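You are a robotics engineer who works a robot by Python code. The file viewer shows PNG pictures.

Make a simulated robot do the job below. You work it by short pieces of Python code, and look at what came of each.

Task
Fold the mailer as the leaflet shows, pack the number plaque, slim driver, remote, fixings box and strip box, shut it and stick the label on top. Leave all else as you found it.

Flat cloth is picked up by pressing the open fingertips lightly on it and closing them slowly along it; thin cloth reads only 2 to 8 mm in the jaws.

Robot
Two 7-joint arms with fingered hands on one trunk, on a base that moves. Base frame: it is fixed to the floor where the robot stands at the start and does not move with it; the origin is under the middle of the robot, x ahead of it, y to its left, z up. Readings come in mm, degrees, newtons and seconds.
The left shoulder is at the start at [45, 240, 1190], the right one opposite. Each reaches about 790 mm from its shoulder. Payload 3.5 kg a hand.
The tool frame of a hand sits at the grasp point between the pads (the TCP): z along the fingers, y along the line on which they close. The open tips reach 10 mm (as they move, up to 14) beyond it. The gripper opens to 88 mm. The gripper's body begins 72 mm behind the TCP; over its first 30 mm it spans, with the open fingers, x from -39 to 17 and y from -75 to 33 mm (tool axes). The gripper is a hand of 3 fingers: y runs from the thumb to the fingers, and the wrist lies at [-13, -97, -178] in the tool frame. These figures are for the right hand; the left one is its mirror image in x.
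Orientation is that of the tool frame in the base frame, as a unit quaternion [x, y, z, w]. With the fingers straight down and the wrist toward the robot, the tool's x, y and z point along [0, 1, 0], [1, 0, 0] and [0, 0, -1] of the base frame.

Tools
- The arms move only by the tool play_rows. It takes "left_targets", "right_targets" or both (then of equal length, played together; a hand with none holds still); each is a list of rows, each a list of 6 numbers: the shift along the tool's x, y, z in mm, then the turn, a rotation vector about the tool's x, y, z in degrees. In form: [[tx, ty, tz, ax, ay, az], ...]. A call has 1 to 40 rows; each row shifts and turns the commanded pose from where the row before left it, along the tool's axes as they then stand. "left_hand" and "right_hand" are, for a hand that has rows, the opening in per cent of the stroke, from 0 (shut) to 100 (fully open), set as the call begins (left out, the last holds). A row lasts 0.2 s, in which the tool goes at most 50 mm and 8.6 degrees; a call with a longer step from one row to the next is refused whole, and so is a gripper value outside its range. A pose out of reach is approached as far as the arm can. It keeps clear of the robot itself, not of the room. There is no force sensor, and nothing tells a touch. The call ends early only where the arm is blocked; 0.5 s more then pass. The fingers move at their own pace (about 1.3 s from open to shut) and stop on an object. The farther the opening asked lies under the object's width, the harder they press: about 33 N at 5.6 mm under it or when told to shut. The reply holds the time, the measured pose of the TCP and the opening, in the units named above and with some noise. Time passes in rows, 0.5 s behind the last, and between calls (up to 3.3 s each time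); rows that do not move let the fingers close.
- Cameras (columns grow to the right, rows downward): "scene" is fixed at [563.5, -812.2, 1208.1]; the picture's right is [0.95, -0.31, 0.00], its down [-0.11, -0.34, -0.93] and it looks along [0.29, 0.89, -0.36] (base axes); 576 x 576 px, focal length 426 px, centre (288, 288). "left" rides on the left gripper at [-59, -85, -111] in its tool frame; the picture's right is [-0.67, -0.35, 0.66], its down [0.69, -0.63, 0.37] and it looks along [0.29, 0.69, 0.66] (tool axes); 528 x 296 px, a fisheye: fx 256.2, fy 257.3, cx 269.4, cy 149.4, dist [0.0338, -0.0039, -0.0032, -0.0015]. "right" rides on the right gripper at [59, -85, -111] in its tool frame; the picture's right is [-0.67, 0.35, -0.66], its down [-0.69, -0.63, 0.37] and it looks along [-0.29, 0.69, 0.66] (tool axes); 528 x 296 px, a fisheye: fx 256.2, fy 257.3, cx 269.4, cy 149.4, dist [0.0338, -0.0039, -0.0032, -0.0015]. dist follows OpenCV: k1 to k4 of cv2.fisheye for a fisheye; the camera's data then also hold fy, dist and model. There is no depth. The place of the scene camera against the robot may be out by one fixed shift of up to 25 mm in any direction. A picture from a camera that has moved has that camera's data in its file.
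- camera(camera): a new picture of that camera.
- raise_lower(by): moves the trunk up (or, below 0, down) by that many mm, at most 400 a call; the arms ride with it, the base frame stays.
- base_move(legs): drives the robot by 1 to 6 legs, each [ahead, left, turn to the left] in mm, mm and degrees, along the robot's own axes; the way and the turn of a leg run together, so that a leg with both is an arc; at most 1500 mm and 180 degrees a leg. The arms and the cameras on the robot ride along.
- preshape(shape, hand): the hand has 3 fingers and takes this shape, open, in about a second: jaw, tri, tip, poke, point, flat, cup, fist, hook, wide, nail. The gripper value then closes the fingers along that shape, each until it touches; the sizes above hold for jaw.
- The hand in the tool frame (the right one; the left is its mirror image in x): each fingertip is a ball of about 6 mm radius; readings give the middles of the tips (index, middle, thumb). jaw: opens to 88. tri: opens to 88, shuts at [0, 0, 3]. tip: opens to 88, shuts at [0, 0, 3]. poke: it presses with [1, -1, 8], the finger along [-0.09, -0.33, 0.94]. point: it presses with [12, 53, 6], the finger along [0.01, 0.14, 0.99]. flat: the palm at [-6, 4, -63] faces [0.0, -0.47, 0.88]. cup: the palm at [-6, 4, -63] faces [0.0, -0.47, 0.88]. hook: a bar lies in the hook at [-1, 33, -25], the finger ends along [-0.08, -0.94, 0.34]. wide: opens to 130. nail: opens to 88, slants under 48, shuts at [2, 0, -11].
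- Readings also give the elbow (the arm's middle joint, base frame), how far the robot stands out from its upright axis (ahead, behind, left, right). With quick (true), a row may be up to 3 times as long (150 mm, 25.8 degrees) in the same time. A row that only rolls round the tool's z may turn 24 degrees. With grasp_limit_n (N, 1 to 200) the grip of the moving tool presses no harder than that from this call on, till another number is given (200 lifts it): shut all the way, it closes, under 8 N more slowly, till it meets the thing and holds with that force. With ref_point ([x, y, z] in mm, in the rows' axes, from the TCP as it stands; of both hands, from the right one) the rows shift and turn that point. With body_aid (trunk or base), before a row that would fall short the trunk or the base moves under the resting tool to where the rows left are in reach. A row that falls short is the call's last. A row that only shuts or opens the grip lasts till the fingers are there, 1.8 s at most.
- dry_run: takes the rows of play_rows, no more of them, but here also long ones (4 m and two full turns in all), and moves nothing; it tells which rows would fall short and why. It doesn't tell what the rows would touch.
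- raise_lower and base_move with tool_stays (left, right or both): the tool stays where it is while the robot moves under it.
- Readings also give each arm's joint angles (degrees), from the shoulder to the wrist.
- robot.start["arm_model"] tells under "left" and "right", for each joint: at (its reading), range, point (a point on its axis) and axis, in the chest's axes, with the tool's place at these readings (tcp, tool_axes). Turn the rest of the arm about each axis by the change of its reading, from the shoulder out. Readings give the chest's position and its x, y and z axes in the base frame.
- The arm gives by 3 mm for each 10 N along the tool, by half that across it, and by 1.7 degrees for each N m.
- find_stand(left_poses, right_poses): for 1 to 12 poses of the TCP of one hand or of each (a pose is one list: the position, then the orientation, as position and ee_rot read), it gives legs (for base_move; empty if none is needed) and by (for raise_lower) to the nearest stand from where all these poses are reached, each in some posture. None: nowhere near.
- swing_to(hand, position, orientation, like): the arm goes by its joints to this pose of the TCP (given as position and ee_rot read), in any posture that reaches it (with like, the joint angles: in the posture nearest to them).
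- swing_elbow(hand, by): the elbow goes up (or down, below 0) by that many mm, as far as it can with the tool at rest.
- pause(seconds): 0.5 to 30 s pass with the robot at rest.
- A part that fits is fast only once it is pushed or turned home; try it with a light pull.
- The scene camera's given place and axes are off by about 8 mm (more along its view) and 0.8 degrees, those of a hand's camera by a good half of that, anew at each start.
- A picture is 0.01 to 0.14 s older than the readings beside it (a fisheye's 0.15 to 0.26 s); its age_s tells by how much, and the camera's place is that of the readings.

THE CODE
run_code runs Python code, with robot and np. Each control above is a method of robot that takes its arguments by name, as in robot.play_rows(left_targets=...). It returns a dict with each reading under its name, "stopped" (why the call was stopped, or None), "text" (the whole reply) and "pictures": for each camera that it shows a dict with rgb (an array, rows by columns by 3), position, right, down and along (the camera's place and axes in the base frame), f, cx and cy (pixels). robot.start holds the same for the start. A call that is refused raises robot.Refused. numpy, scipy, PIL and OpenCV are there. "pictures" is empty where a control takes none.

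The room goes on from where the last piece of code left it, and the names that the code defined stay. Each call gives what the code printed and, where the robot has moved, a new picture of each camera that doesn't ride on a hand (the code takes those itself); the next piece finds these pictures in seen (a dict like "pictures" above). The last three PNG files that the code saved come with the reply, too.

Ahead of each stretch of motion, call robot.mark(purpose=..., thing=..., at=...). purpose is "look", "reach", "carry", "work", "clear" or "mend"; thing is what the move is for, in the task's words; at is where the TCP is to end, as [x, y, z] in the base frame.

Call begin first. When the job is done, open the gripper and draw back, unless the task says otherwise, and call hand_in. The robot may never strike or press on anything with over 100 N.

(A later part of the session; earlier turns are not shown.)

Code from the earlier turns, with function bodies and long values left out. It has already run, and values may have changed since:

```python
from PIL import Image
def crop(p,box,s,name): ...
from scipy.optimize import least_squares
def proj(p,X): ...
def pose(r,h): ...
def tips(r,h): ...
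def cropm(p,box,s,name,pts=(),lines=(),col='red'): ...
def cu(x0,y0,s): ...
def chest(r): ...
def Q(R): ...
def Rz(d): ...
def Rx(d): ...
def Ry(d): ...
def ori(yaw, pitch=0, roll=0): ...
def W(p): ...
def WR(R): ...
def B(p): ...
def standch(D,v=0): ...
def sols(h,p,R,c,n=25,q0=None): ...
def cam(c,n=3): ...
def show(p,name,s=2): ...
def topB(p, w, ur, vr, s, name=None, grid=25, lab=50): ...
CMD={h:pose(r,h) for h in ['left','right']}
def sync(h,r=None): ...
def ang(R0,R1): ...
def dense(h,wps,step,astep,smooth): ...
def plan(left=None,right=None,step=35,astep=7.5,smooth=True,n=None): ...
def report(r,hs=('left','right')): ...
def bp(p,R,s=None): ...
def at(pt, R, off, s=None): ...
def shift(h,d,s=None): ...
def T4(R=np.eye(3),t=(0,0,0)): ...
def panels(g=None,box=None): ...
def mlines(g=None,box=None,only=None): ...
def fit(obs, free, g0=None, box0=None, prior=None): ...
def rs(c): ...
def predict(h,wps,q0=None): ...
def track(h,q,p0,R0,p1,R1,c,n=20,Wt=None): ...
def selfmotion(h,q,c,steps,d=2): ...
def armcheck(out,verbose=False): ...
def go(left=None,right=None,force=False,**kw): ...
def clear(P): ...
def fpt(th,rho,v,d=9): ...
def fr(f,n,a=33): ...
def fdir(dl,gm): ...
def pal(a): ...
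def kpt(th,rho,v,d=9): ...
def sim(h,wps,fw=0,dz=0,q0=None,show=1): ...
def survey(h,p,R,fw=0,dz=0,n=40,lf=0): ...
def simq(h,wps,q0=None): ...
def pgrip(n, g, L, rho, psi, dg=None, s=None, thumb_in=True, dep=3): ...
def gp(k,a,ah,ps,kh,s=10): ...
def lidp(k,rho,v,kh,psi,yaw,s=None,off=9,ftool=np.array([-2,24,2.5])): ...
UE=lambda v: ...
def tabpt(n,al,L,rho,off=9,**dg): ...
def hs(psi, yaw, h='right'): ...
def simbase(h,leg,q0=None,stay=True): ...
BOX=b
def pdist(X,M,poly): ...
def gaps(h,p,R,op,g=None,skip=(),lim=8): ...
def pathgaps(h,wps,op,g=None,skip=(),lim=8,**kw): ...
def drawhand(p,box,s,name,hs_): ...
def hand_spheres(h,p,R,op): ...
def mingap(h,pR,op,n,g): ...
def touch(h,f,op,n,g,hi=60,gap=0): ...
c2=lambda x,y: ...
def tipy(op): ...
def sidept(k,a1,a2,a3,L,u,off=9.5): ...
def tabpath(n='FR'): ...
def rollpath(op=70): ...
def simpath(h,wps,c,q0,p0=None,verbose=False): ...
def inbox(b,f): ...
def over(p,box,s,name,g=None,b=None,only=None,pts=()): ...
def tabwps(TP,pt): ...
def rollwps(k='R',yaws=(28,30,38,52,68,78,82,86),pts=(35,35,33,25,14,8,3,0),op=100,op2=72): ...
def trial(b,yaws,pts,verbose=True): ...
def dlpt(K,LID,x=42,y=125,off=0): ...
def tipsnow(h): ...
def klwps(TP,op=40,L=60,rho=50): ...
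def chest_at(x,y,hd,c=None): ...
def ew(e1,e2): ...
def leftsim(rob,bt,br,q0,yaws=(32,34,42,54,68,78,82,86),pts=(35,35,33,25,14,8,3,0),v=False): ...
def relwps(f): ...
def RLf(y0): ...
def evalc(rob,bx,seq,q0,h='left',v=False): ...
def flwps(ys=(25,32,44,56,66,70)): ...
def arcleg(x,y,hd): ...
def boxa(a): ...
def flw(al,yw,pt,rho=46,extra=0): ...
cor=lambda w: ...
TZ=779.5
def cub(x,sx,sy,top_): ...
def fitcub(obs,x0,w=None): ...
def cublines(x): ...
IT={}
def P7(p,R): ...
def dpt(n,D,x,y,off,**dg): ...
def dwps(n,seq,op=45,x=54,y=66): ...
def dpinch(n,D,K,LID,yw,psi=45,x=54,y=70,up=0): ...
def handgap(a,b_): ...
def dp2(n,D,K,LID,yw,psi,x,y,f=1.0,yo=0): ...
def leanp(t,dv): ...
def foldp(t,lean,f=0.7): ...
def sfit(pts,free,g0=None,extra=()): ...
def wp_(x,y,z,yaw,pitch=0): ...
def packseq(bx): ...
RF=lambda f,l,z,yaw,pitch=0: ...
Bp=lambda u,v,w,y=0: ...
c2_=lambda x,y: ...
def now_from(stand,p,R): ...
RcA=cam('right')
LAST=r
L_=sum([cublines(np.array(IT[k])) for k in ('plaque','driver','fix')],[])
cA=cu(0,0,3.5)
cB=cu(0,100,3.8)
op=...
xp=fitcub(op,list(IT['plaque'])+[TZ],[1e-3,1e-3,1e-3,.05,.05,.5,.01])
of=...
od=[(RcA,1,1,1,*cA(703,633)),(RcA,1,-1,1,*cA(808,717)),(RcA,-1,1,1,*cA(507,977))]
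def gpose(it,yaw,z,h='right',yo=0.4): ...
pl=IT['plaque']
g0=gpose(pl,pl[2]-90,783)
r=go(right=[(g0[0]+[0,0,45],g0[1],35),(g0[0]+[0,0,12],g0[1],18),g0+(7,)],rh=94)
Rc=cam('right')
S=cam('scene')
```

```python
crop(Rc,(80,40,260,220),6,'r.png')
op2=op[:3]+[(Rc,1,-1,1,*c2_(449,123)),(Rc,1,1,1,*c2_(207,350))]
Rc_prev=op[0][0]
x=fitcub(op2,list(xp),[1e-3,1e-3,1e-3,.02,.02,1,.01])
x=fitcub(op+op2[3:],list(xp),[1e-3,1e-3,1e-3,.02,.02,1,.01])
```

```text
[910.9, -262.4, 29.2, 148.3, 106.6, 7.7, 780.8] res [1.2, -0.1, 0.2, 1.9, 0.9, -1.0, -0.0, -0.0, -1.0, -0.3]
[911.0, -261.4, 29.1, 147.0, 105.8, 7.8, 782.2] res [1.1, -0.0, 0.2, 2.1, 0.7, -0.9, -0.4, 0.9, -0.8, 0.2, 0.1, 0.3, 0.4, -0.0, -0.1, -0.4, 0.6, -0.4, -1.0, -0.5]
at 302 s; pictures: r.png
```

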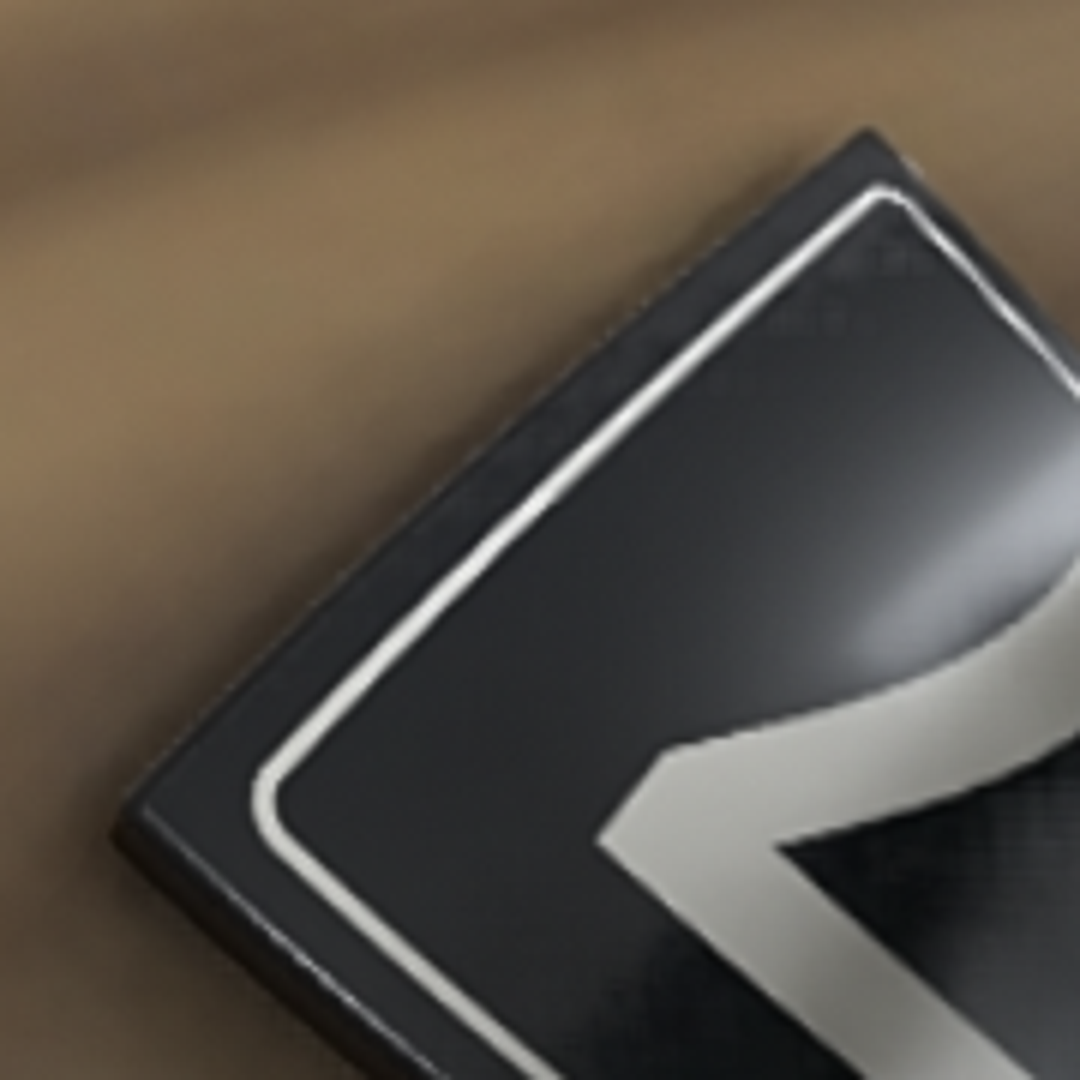

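```python
p0,R0=CMD['right']
robot.mark(purpose='reach',thing='number plaque',at=[float(x) for x in p0+[-0.5,-1,-1.7]])
r=go(right=[(p0+[-0.5,-1,-1.7],R0)],rh=60,hold=3,grasp_limit_n=200)
print(r['right_fingertips'],[t.round(1) for t in tips(r,'right')])
Rc=cam('right'); S=cam('scene')
show(Rc,'r.png',2); crop(S,(330,300,480,430),7,'s.png')
```

```text
right B [ 284.  -438.8    2. ] err [ 0.6 -0.1  2.7] aerr 0.9 w 104.8 q [39, 40, -65, 56, 53, -86, 146] elb [663.0, -319.0, 1127.0]
   tipsB [[321.2, -485.5, 5.1], [308.1, -493.4, 4.2], [249.9, -388.3, 6.0]]
t 303.1 stopped None chest [309.4, -28.7, 1302.8]
[[5.3, 59.5, -2.2], [-10.0, 58.9, -1.3], [-0.5, -60.9, -4.9]] [array([ 946.4, -310.2,  787.1]), array([ 932.7, -317. ,  786.2]), array([ 883.5, -207.4,  788. ])]
at 303 s; pictures: scene, r.png, s.png
```

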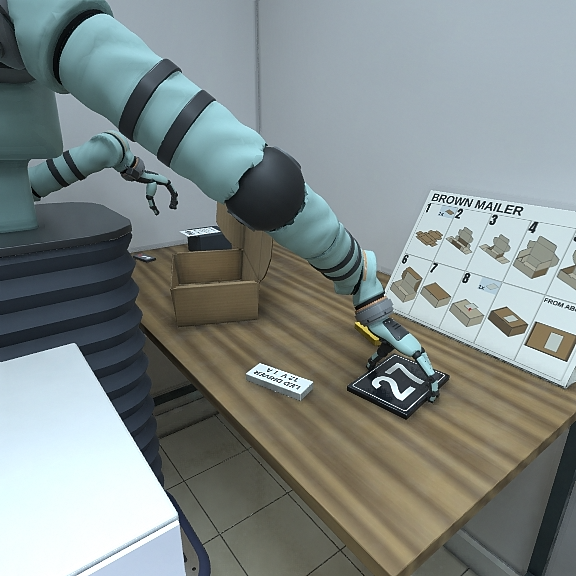

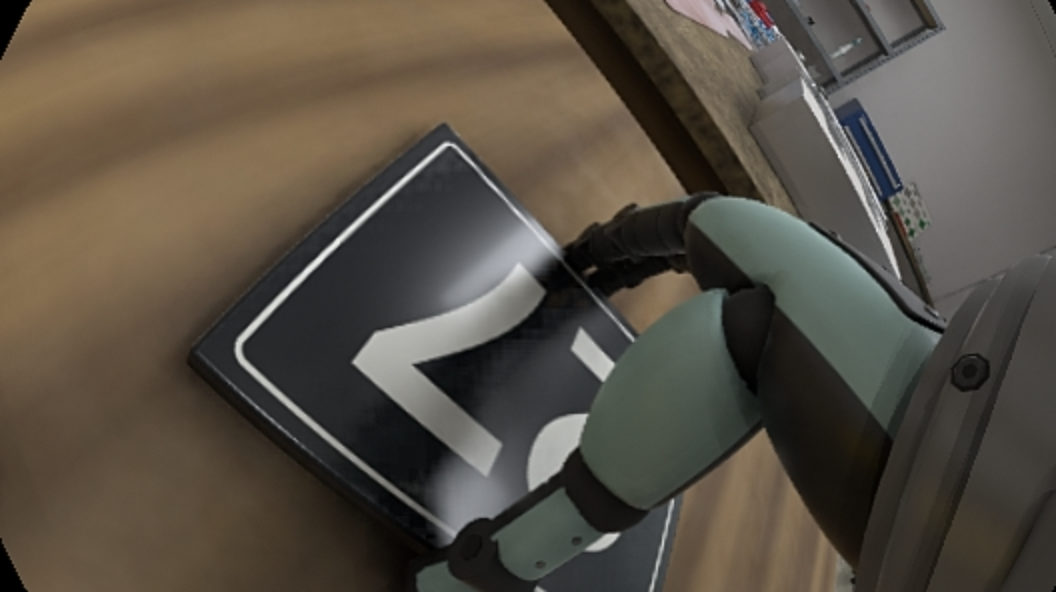

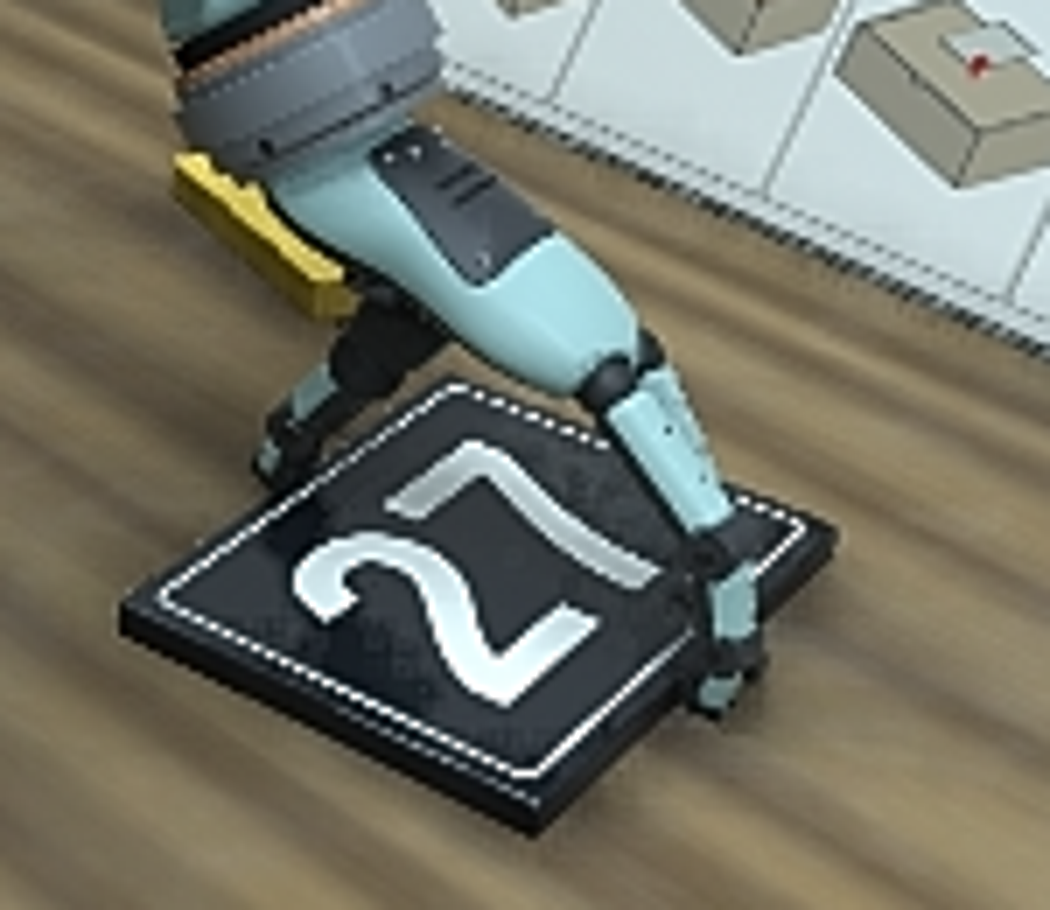

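```python
ZG={'plaque':float(pose(LAST,'right')[0][2])}
p0,R0=CMD['right']
robot.mark(purpose='carry',thing='number plaque',at=[float(x) for x in W([0,0,5])])
r=go(right=[(p0+[0,0,14],R0,7),(p0+[-5,5,45],R0,16)])
print(r['right_fingertips'])
Rc=cam('right'); S=cam('scene')
show(Rc,'r.png',2); crop(S,(330,280,480,430),6.5,'s.png')
```

```text
right B [ 278.5 -433.7   44.1] err [ 0.6  0.5 -0.2] aerr 0.2 w 102.3 q [39, 46, -64, 70, 59, -96, 152] elb [668.0, -350.0, 1144.0]
   tipsB [[314.6, -476.9, 45.1], [302.1, -485.5, 43.1], [245.2, -382.7, 47.2]]
t 304.4 stopped None chest [312.4, -30.9, 1303.1]
[[6.2, 55.9, -1.1], [-9.0, 56.2, 0.9], [0.4, -60.9, -3.0]]
at 304 s; pictures: scene, r.png, s.png
```

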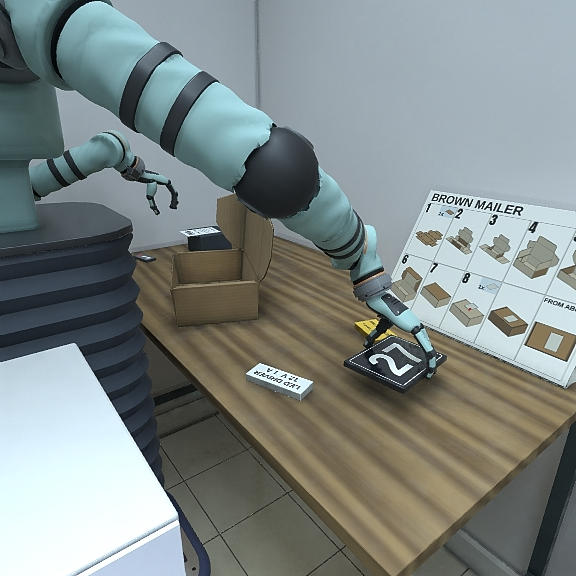

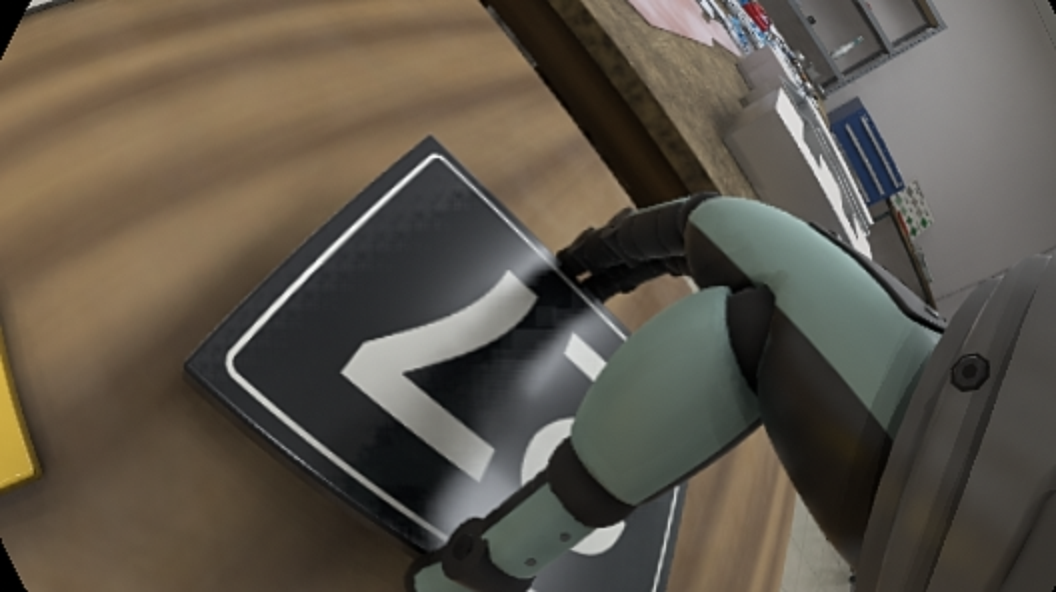

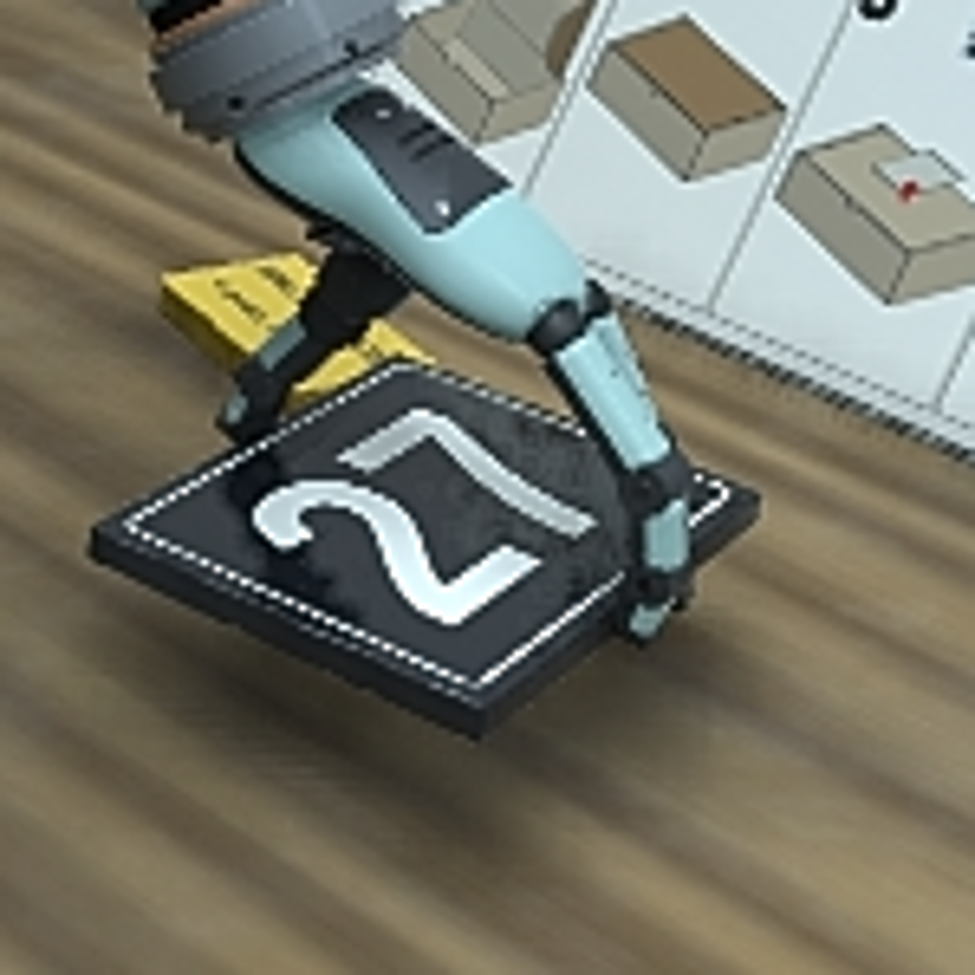

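```python
a=BOX['a']
ws=[(np.array([790,-185,880.]),ori(-42)),(W([-12,-215,122]),ori(a-8)),(W([-4,-70,124]),ori(a)),(W([3,0,112]),ori(a),20)]
pathgaps('right',ws,118,lim=22)
simpath('right',ws,chest(LAST),LAST['right_joint angles'],None,True)
r=go(right=ws,step=32)
print(r['right_fingertips'])
Rc=cam('right'); S=cam('scene')
over(Rc,(0,0,528,296),2,'r.png'); over(S,(100,140,320,340),5,'s.png')
```

```text
[  34.   54.  -66.  110.   62. -118.  166.] [ 647. -394. 1152.] [258. 326. 858.] 0.0
   [  27.   25.  -72.  120.   61. -153.  171.] [ 598. -283. 1054.] [182. 305. 684.] 0.3
   [  46.    7.  -76.   93.   59. -134.  158.] [ 632. -151. 1093.] [182. 322. 567.] 0.2
   [  54.   -5.  -77.   70.   55. -118.  149.] [ 619.  -83. 1122.] [272. 444. 506.] 0.0
right B [  1.1   0.5 111.9] err [-1.9  0.5 -0.1] aerr 0.3 w 80.4 q [54, -5, -77, 71, 55, -119, 149] elb [616.0, -83.0, 1116.0]
   tipsB [[46.5, 5.4, 107.8], [46.5, -9.4, 108.4], [-45.7, 0.8, 109.2]]
t 309.0 stopped None chest [311.1, -28.3, 1303.1]
[[5.2, 45.4, 4.1], [-9.6, 45.5, 3.5], [0.1, -46.8, 2.7]]
at 309 s; pictures: scene, r.png, s.png
```

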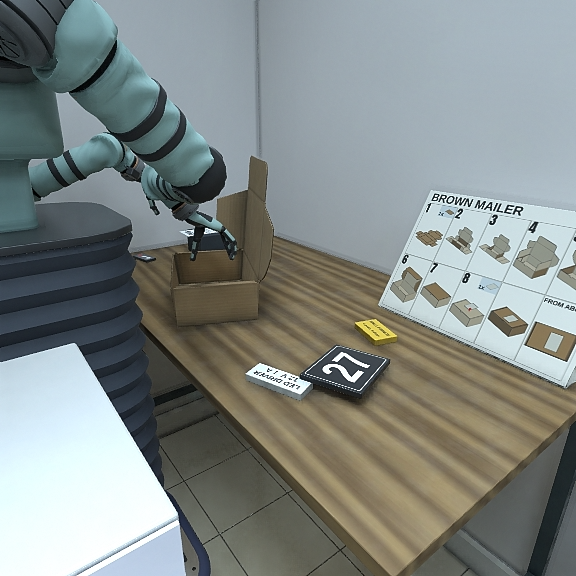

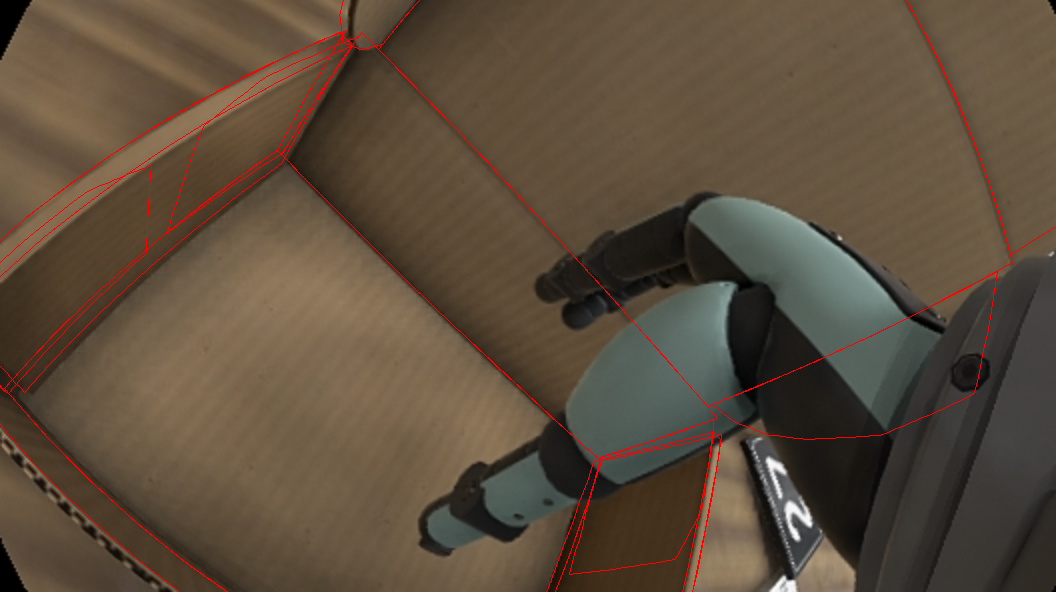

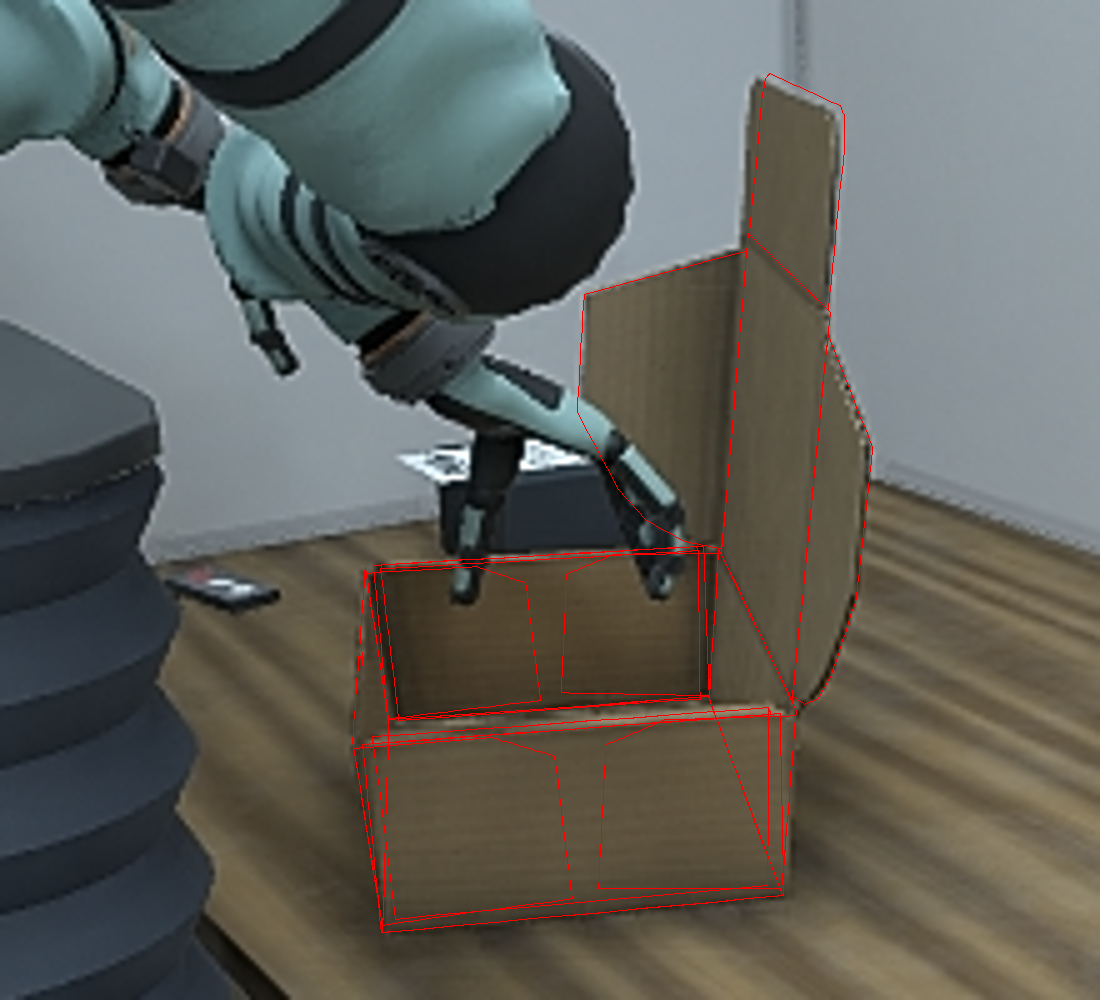

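```python
S=cam('scene',8)
crop(S,(235,310,405,415),6.5,'s.png')
cropm(S,(235,310,405,415),6.5,'s2.png',lines=sum([cublines(np.array(IT[k])) for k in ('driver','fix')],[]))
crop(Rc,(350,200,430,296),9,'r.png')
```

```text
at 309 s; pictures: s.png, s2.png, r.png
```

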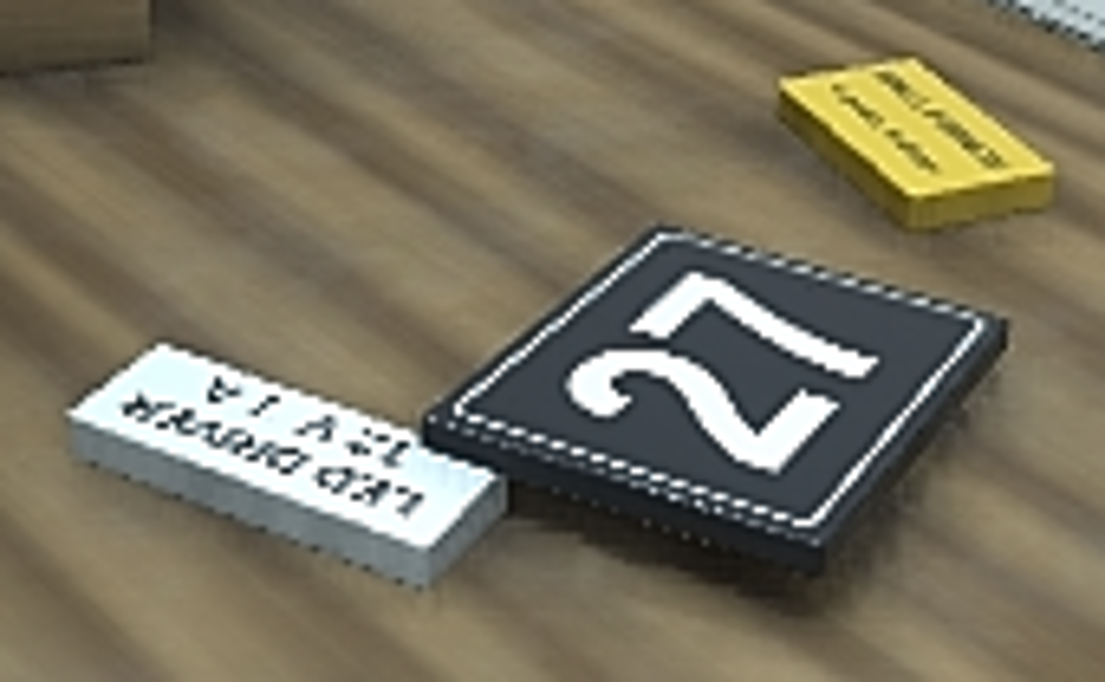

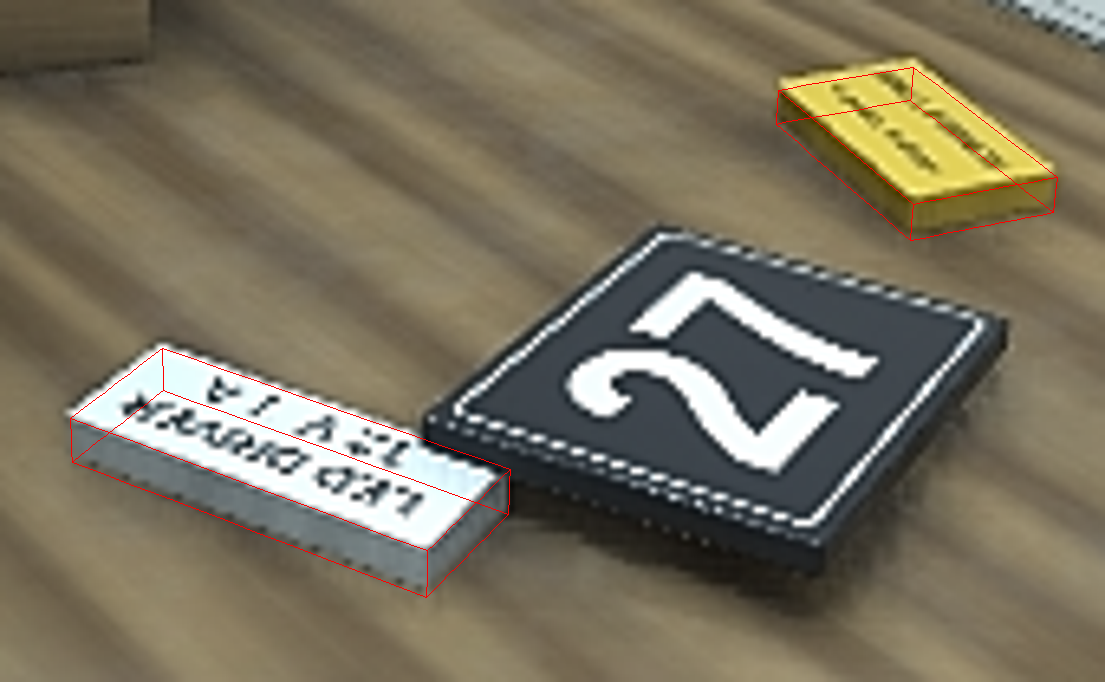

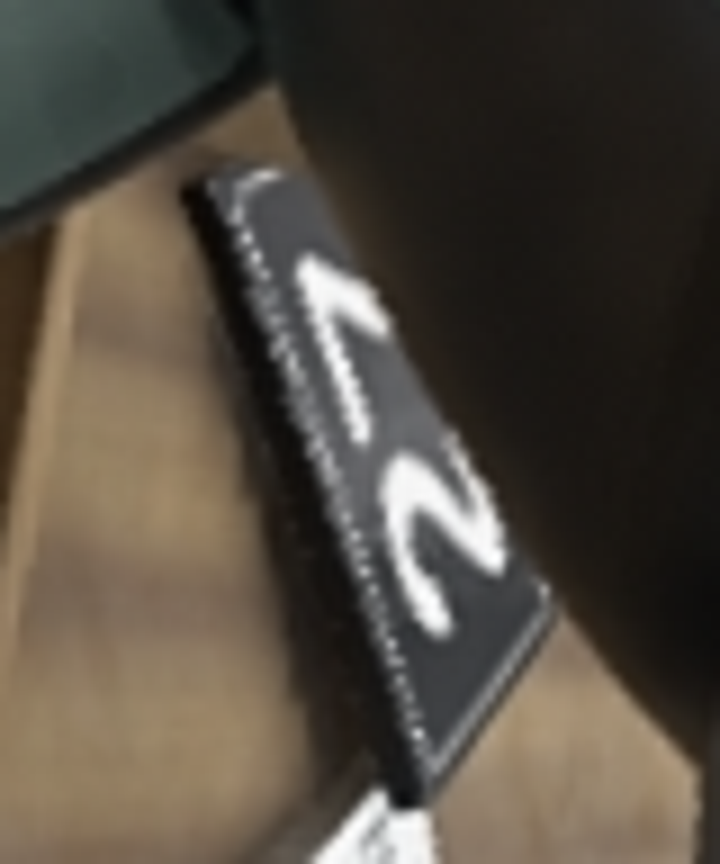

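```python
cS=cu(235,310,6.5)
def plq(x,sx,sy,t,L=150.5,Wd=109.8,H=7.8,tz=779.5):
    R=Rz(x[2])@Ry(x[3]); far=np.r_[x[:2],tz]     # middle of the far bottom edge
    return far+R@[(sx-1)*L/2,sy*Wd/2,H*t]
ob=[(-1,1,1,424,415),(1,1,1,660,226),(1,-1,1,1008,318),(-1,-1,1,826,540),(-1,1,0,423,440),(-1,-1,0,824,572),(1,-1,0,1006,347)]
o=least_squares(lambda x:np.concatenate([proj(S,plq(x,sx,sy,t))-cS(u,v) for sx,sy,t,u,v in ob]),[880,-180,40,5]); xq=o.x
print(xq.round(1),o.fun.round(1)); C=plq(xq,0,0,0); print(C,plq(xq,-1,1,0))
PLR=Rz(xq[2])@Ry(xq[3])
Rg=PLR@ori(-90,1.5); print(Rg.round(3).T)
hv=(C+[-3,-2,0]+[0,0,75],Rg)
ws=[(W([-4,-70,126]),ori(a)),(W([-5,-215,124]),ori(a-8)),(np.array([770,-150,885.]),ori(-40)),hv]
pathgaps('right',ws,125,lim=15); simpath('right',ws,chest(LAST),LAST['right_joint angles'],None,True)
```

```text
[ 898.5 -151.7   42.3    6. ] [-0.1 -0.2 -0.5 -0.2  0.5  0.3  0.2  0.2 -0.3  0.2 -0.  -0.2  0.3 -0.4]
[ 843.14102413 -202.06745548  787.39517989] [ 750.84422647 -211.84190055  795.29035978]
[[ 0.735  0.669 -0.105]
 [ 0.675 -0.737  0.026]
 [-0.06  -0.09  -0.994]]
   [  46.    7.  -75.   94.   59. -135.  157.] [ 630. -152. 1092.] [270. 444. 505.] 0.0
   [  28.   27.  -72.  120.   61. -151.  170.] [ 605. -284. 1061.] [191. 324. 567.] 0.0
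   [  29.   47.  -61.  111.   62. -129.  167.] [ 631. -373. 1119.] [191. 313. 687.] 0.0
   [  34.   47.  -59.   92.   62. -118.  156.] [ 649. -364. 1134.] [227. 327. 821.] 0.0
at 309 s; pictures: none, as the robot has not moved
```

```python
robot.mark(purpose='mend',thing='number plaque (slipped and fell on the table)',at=[float(x) for x in hv[0]])
r=go(right=ws,step=42,rh=96)
Rc=cam('right')
def plines(x,**k):
    Cc=[(1,1),(1,-1),(-1,-1),(-1,1)]; return [(plq(x,*Cc[i],t,**k),plq(x,*Cc[(i+1)%4],t,**k)) for i in range(4) for t in (0,1)]
cropm(Rc,(0,40,330,296),3.4,'r.png',lines=plines(xq)+cublines(np.array(IT['driver'])))
```

```text
right B [ 206.9 -387.3   78.4] err [ 0.5  1.3 -2. ] aerr 0.3 w 126.1 q [18, 31, -30, 92, 42, -125, 137] elb [582.0, -336.0, 1059.0]
   tipsB [[260.6, -429.3, 89.1], [250.4, -439.4, 90.1], [156.3, -339.1, 87.4]]
t 312.6 stopped None chest [312.3, -29.6, 1303.5]
at 313 s; pictures: scene, r.png
```

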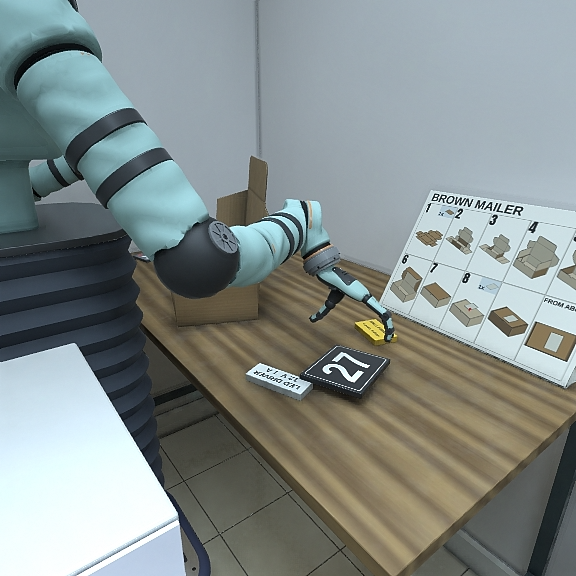

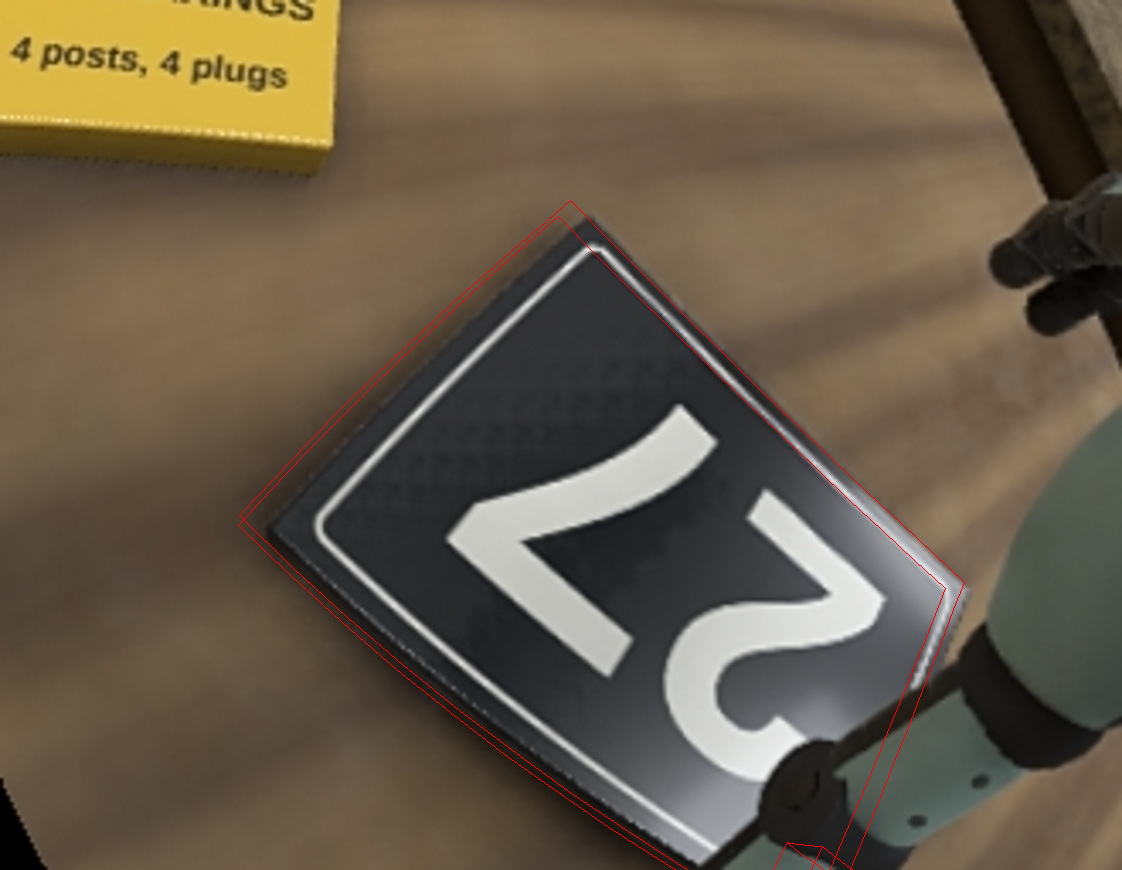

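```python
cB=cu(0,40,3.4); kw=dict(L=148,Wd=107,tz=780.8)
ob=[(1,1,1,274,527),(1,-1,1,589,219),(-1,-1,1,969,592)]
o=least_squares(lambda x:np.r_[np.concatenate([proj(Rc,plq(x,sx,sy,t,**kw))-cB(u,v) for sx,sy,t,u,v in ob]),(x[3]-5.7)*1],xq); xh=o.x
print(xh.round(1),o.fun.round(1)); C=plq(xh,0,0,0,**kw); print(C)
Rg=Rz(xh[2])@Ry(5.7)@ori(-90,1.5)
pg=np.r_[C[:2],0]-Rg@[-2,0,0]; pg[2]=784.5
print(pg,[(pg+Rg@t).round(1) for t in np.array([[5.3,59.5,-2.2],[-10,58.9,-1.3],[-.5,-60.9,-4.9]])])
r=go(right=[(pg+[0,0,14],Rg,22),(pg,Rg,7)],rh=94)
print(r['right_position'],r['right_fingertips'],[t.round(1) for t in tips(r,'right')])
Rc=cam('right'); S=cam('scene')
show(Rc,'r.png',2); crop(S,(270,290,420,420),7,'s.png')
```

```text
[ 894.9 -156.9   42.2    5.3] [-0.2  0.2  0.2 -0.3  0.2  0.1 -0.4]
[ 840.25344358 -206.41954896  787.62229296]
[ 841.72834255 -205.08342944  784.5       ] [array([ 885.8, -245.3,  787.7]), array([ 874.1, -255.2,  788.3]), array([ 800.6, -160. ,  787.8])]
right B [ 208.6 -388.9    2.6] err [0.5 0.6 0.1] aerr 0.1 w 121.6 q [20, 30, -39, 76, 32, -106, 134] elb [587.0, -321.0, 1058.0]
   tipsB [[261.5, -430.2, 13.1], [252.1, -441.0, 13.2], [159.6, -342.1, 11.2]]
t 314.0 stopped None chest [311.9, -29.3, 1303.6]
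[842.3, -204.5, 784.6] [[4.9, 67.1, -9.3], [-9.3, 67.6, -8.0], [-0.2, -67.5, -10.4]] [array([ 891.5, -250.1,  795.1]), array([ 881.3, -260.1,  795.2]), array([ 797.4, -153.8,  793.2])]
at 314 s; pictures: scene, r.png, s.png
```

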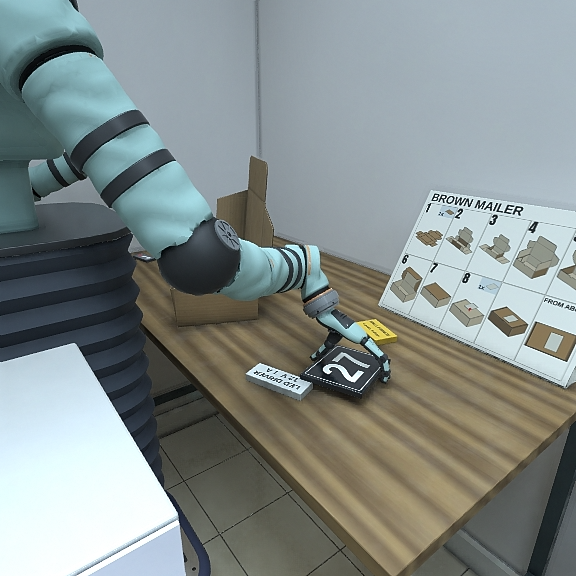

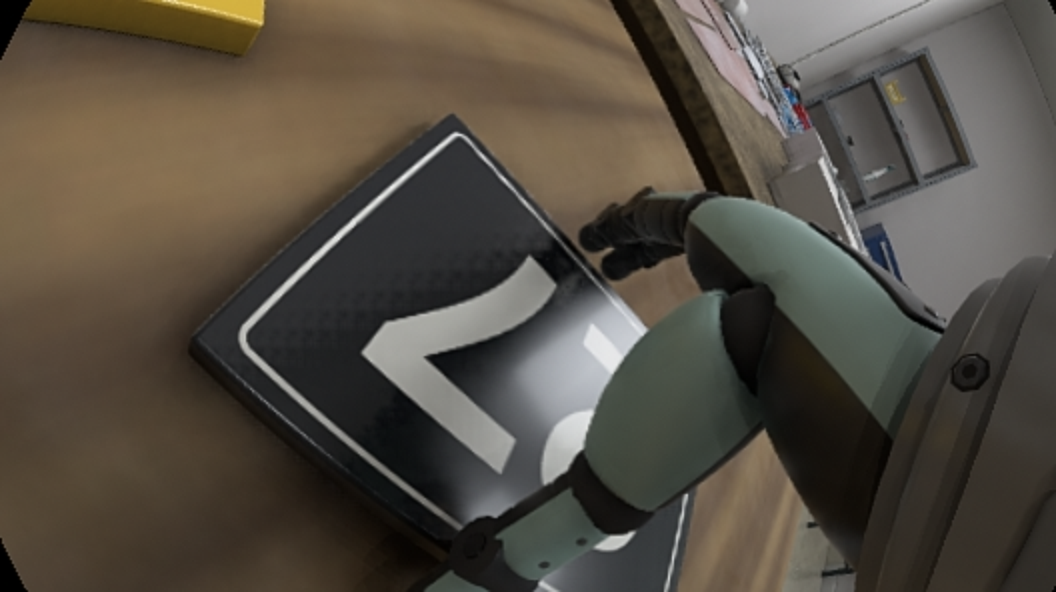

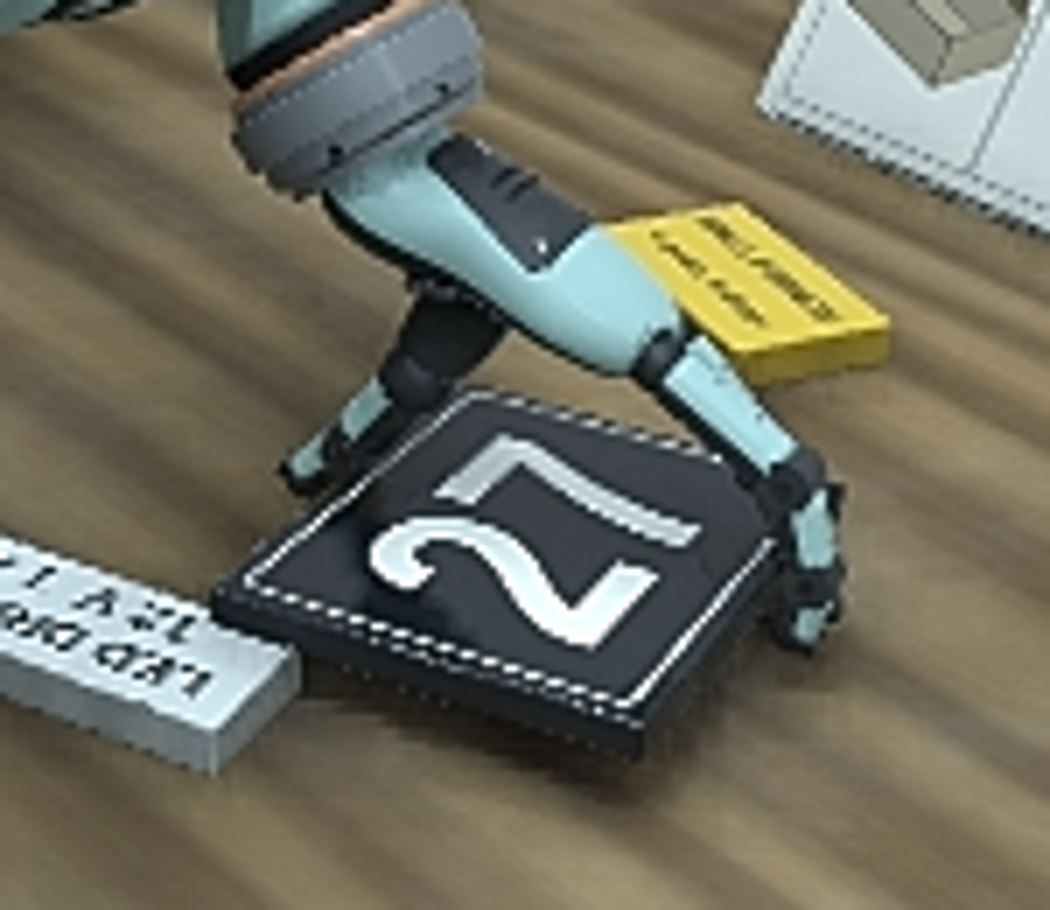

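```python
R2=Rz(xh[2])@Ry(5.7)@ori(-90,-3.2)
p2=pg-6.5*Rg[:,1]; p2[2]=783.0
r=go(right=[(p2,R2,4)],quiet=True)
r=robot.play_rows(right_targets=[[0]*6],right_hand=55,grasp_limit_n=18); LAST=r; report(r,['right']); print(r['right_fingertips'],[t.round(1) for t in tips(r,'right')])
R1c=cam('right',1); S1=cam('scene',1)
R3=Rz(xh[2])@ori(-90,-3.2)
robot.mark(purpose='carry',thing='number plaque',at=[float(x) for x in W([0,0,5])])
r=go(right=[(p2+[0,0,24],R3,8)]); print(r['right_fingertips'])
R2c=cam('right',1); S=cam('scene',1)
crop(S1,(270,290,420,420),7,'s1.png'); crop(S,(270,280,420,410),7,'s.png')
Image.fromarray(np.vstack([R1c['rgb'][:,60:360],R2c['rgb'][:,60:360]])).resize((600,1184),Image.BICUBIC).save('r.png')
```

```text
right B [ 205.  -386.     2.2] err [ 1.7 -0.9  1.2] aerr 0.6 w 112.9 q [21, 30, -38, 76, 37, -105, 133] elb [589.0, -325.0, 1060.0]
   tipsB [[254.2, -425.2, 3.8], [244.0, -435.3, 3.0], [162.2, -343.8, 10.3]]
t 315.8 stopped None chest [310.1, -30.3, 1304.1]
[[4.8, 62.5, -5.0], [-9.4, 62.1, -2.8], [0.6, -60.4, -5.4]] [array([ 884.6, -244.5,  785.8]), array([ 873.6, -253.8,  785. ]), array([ 799.8, -155.7,  792.3])]
right B [ 203.3 -386.5   24.1] err [-0.  -1.4 -0.9] aerr 0.4 w 84.0 q [17, 34, -35, 85, 36, -105, 135] elb [578.0, -346.0, 1061.0]
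   tipsB [[239.9, -413.9, 21.3], [232.4, -425.4, 19.6], [175.1, -359.8, 24.1]]
t 316.9 stopped None chest [310.4, -30.4, 1304.1]
[[5.0, 45.5, 0.4], [-8.5, 48.0, 2.1], [0.3, -38.8, 2.0]]
at 317 s; pictures: scene, s1.png, s.png, r.png
```

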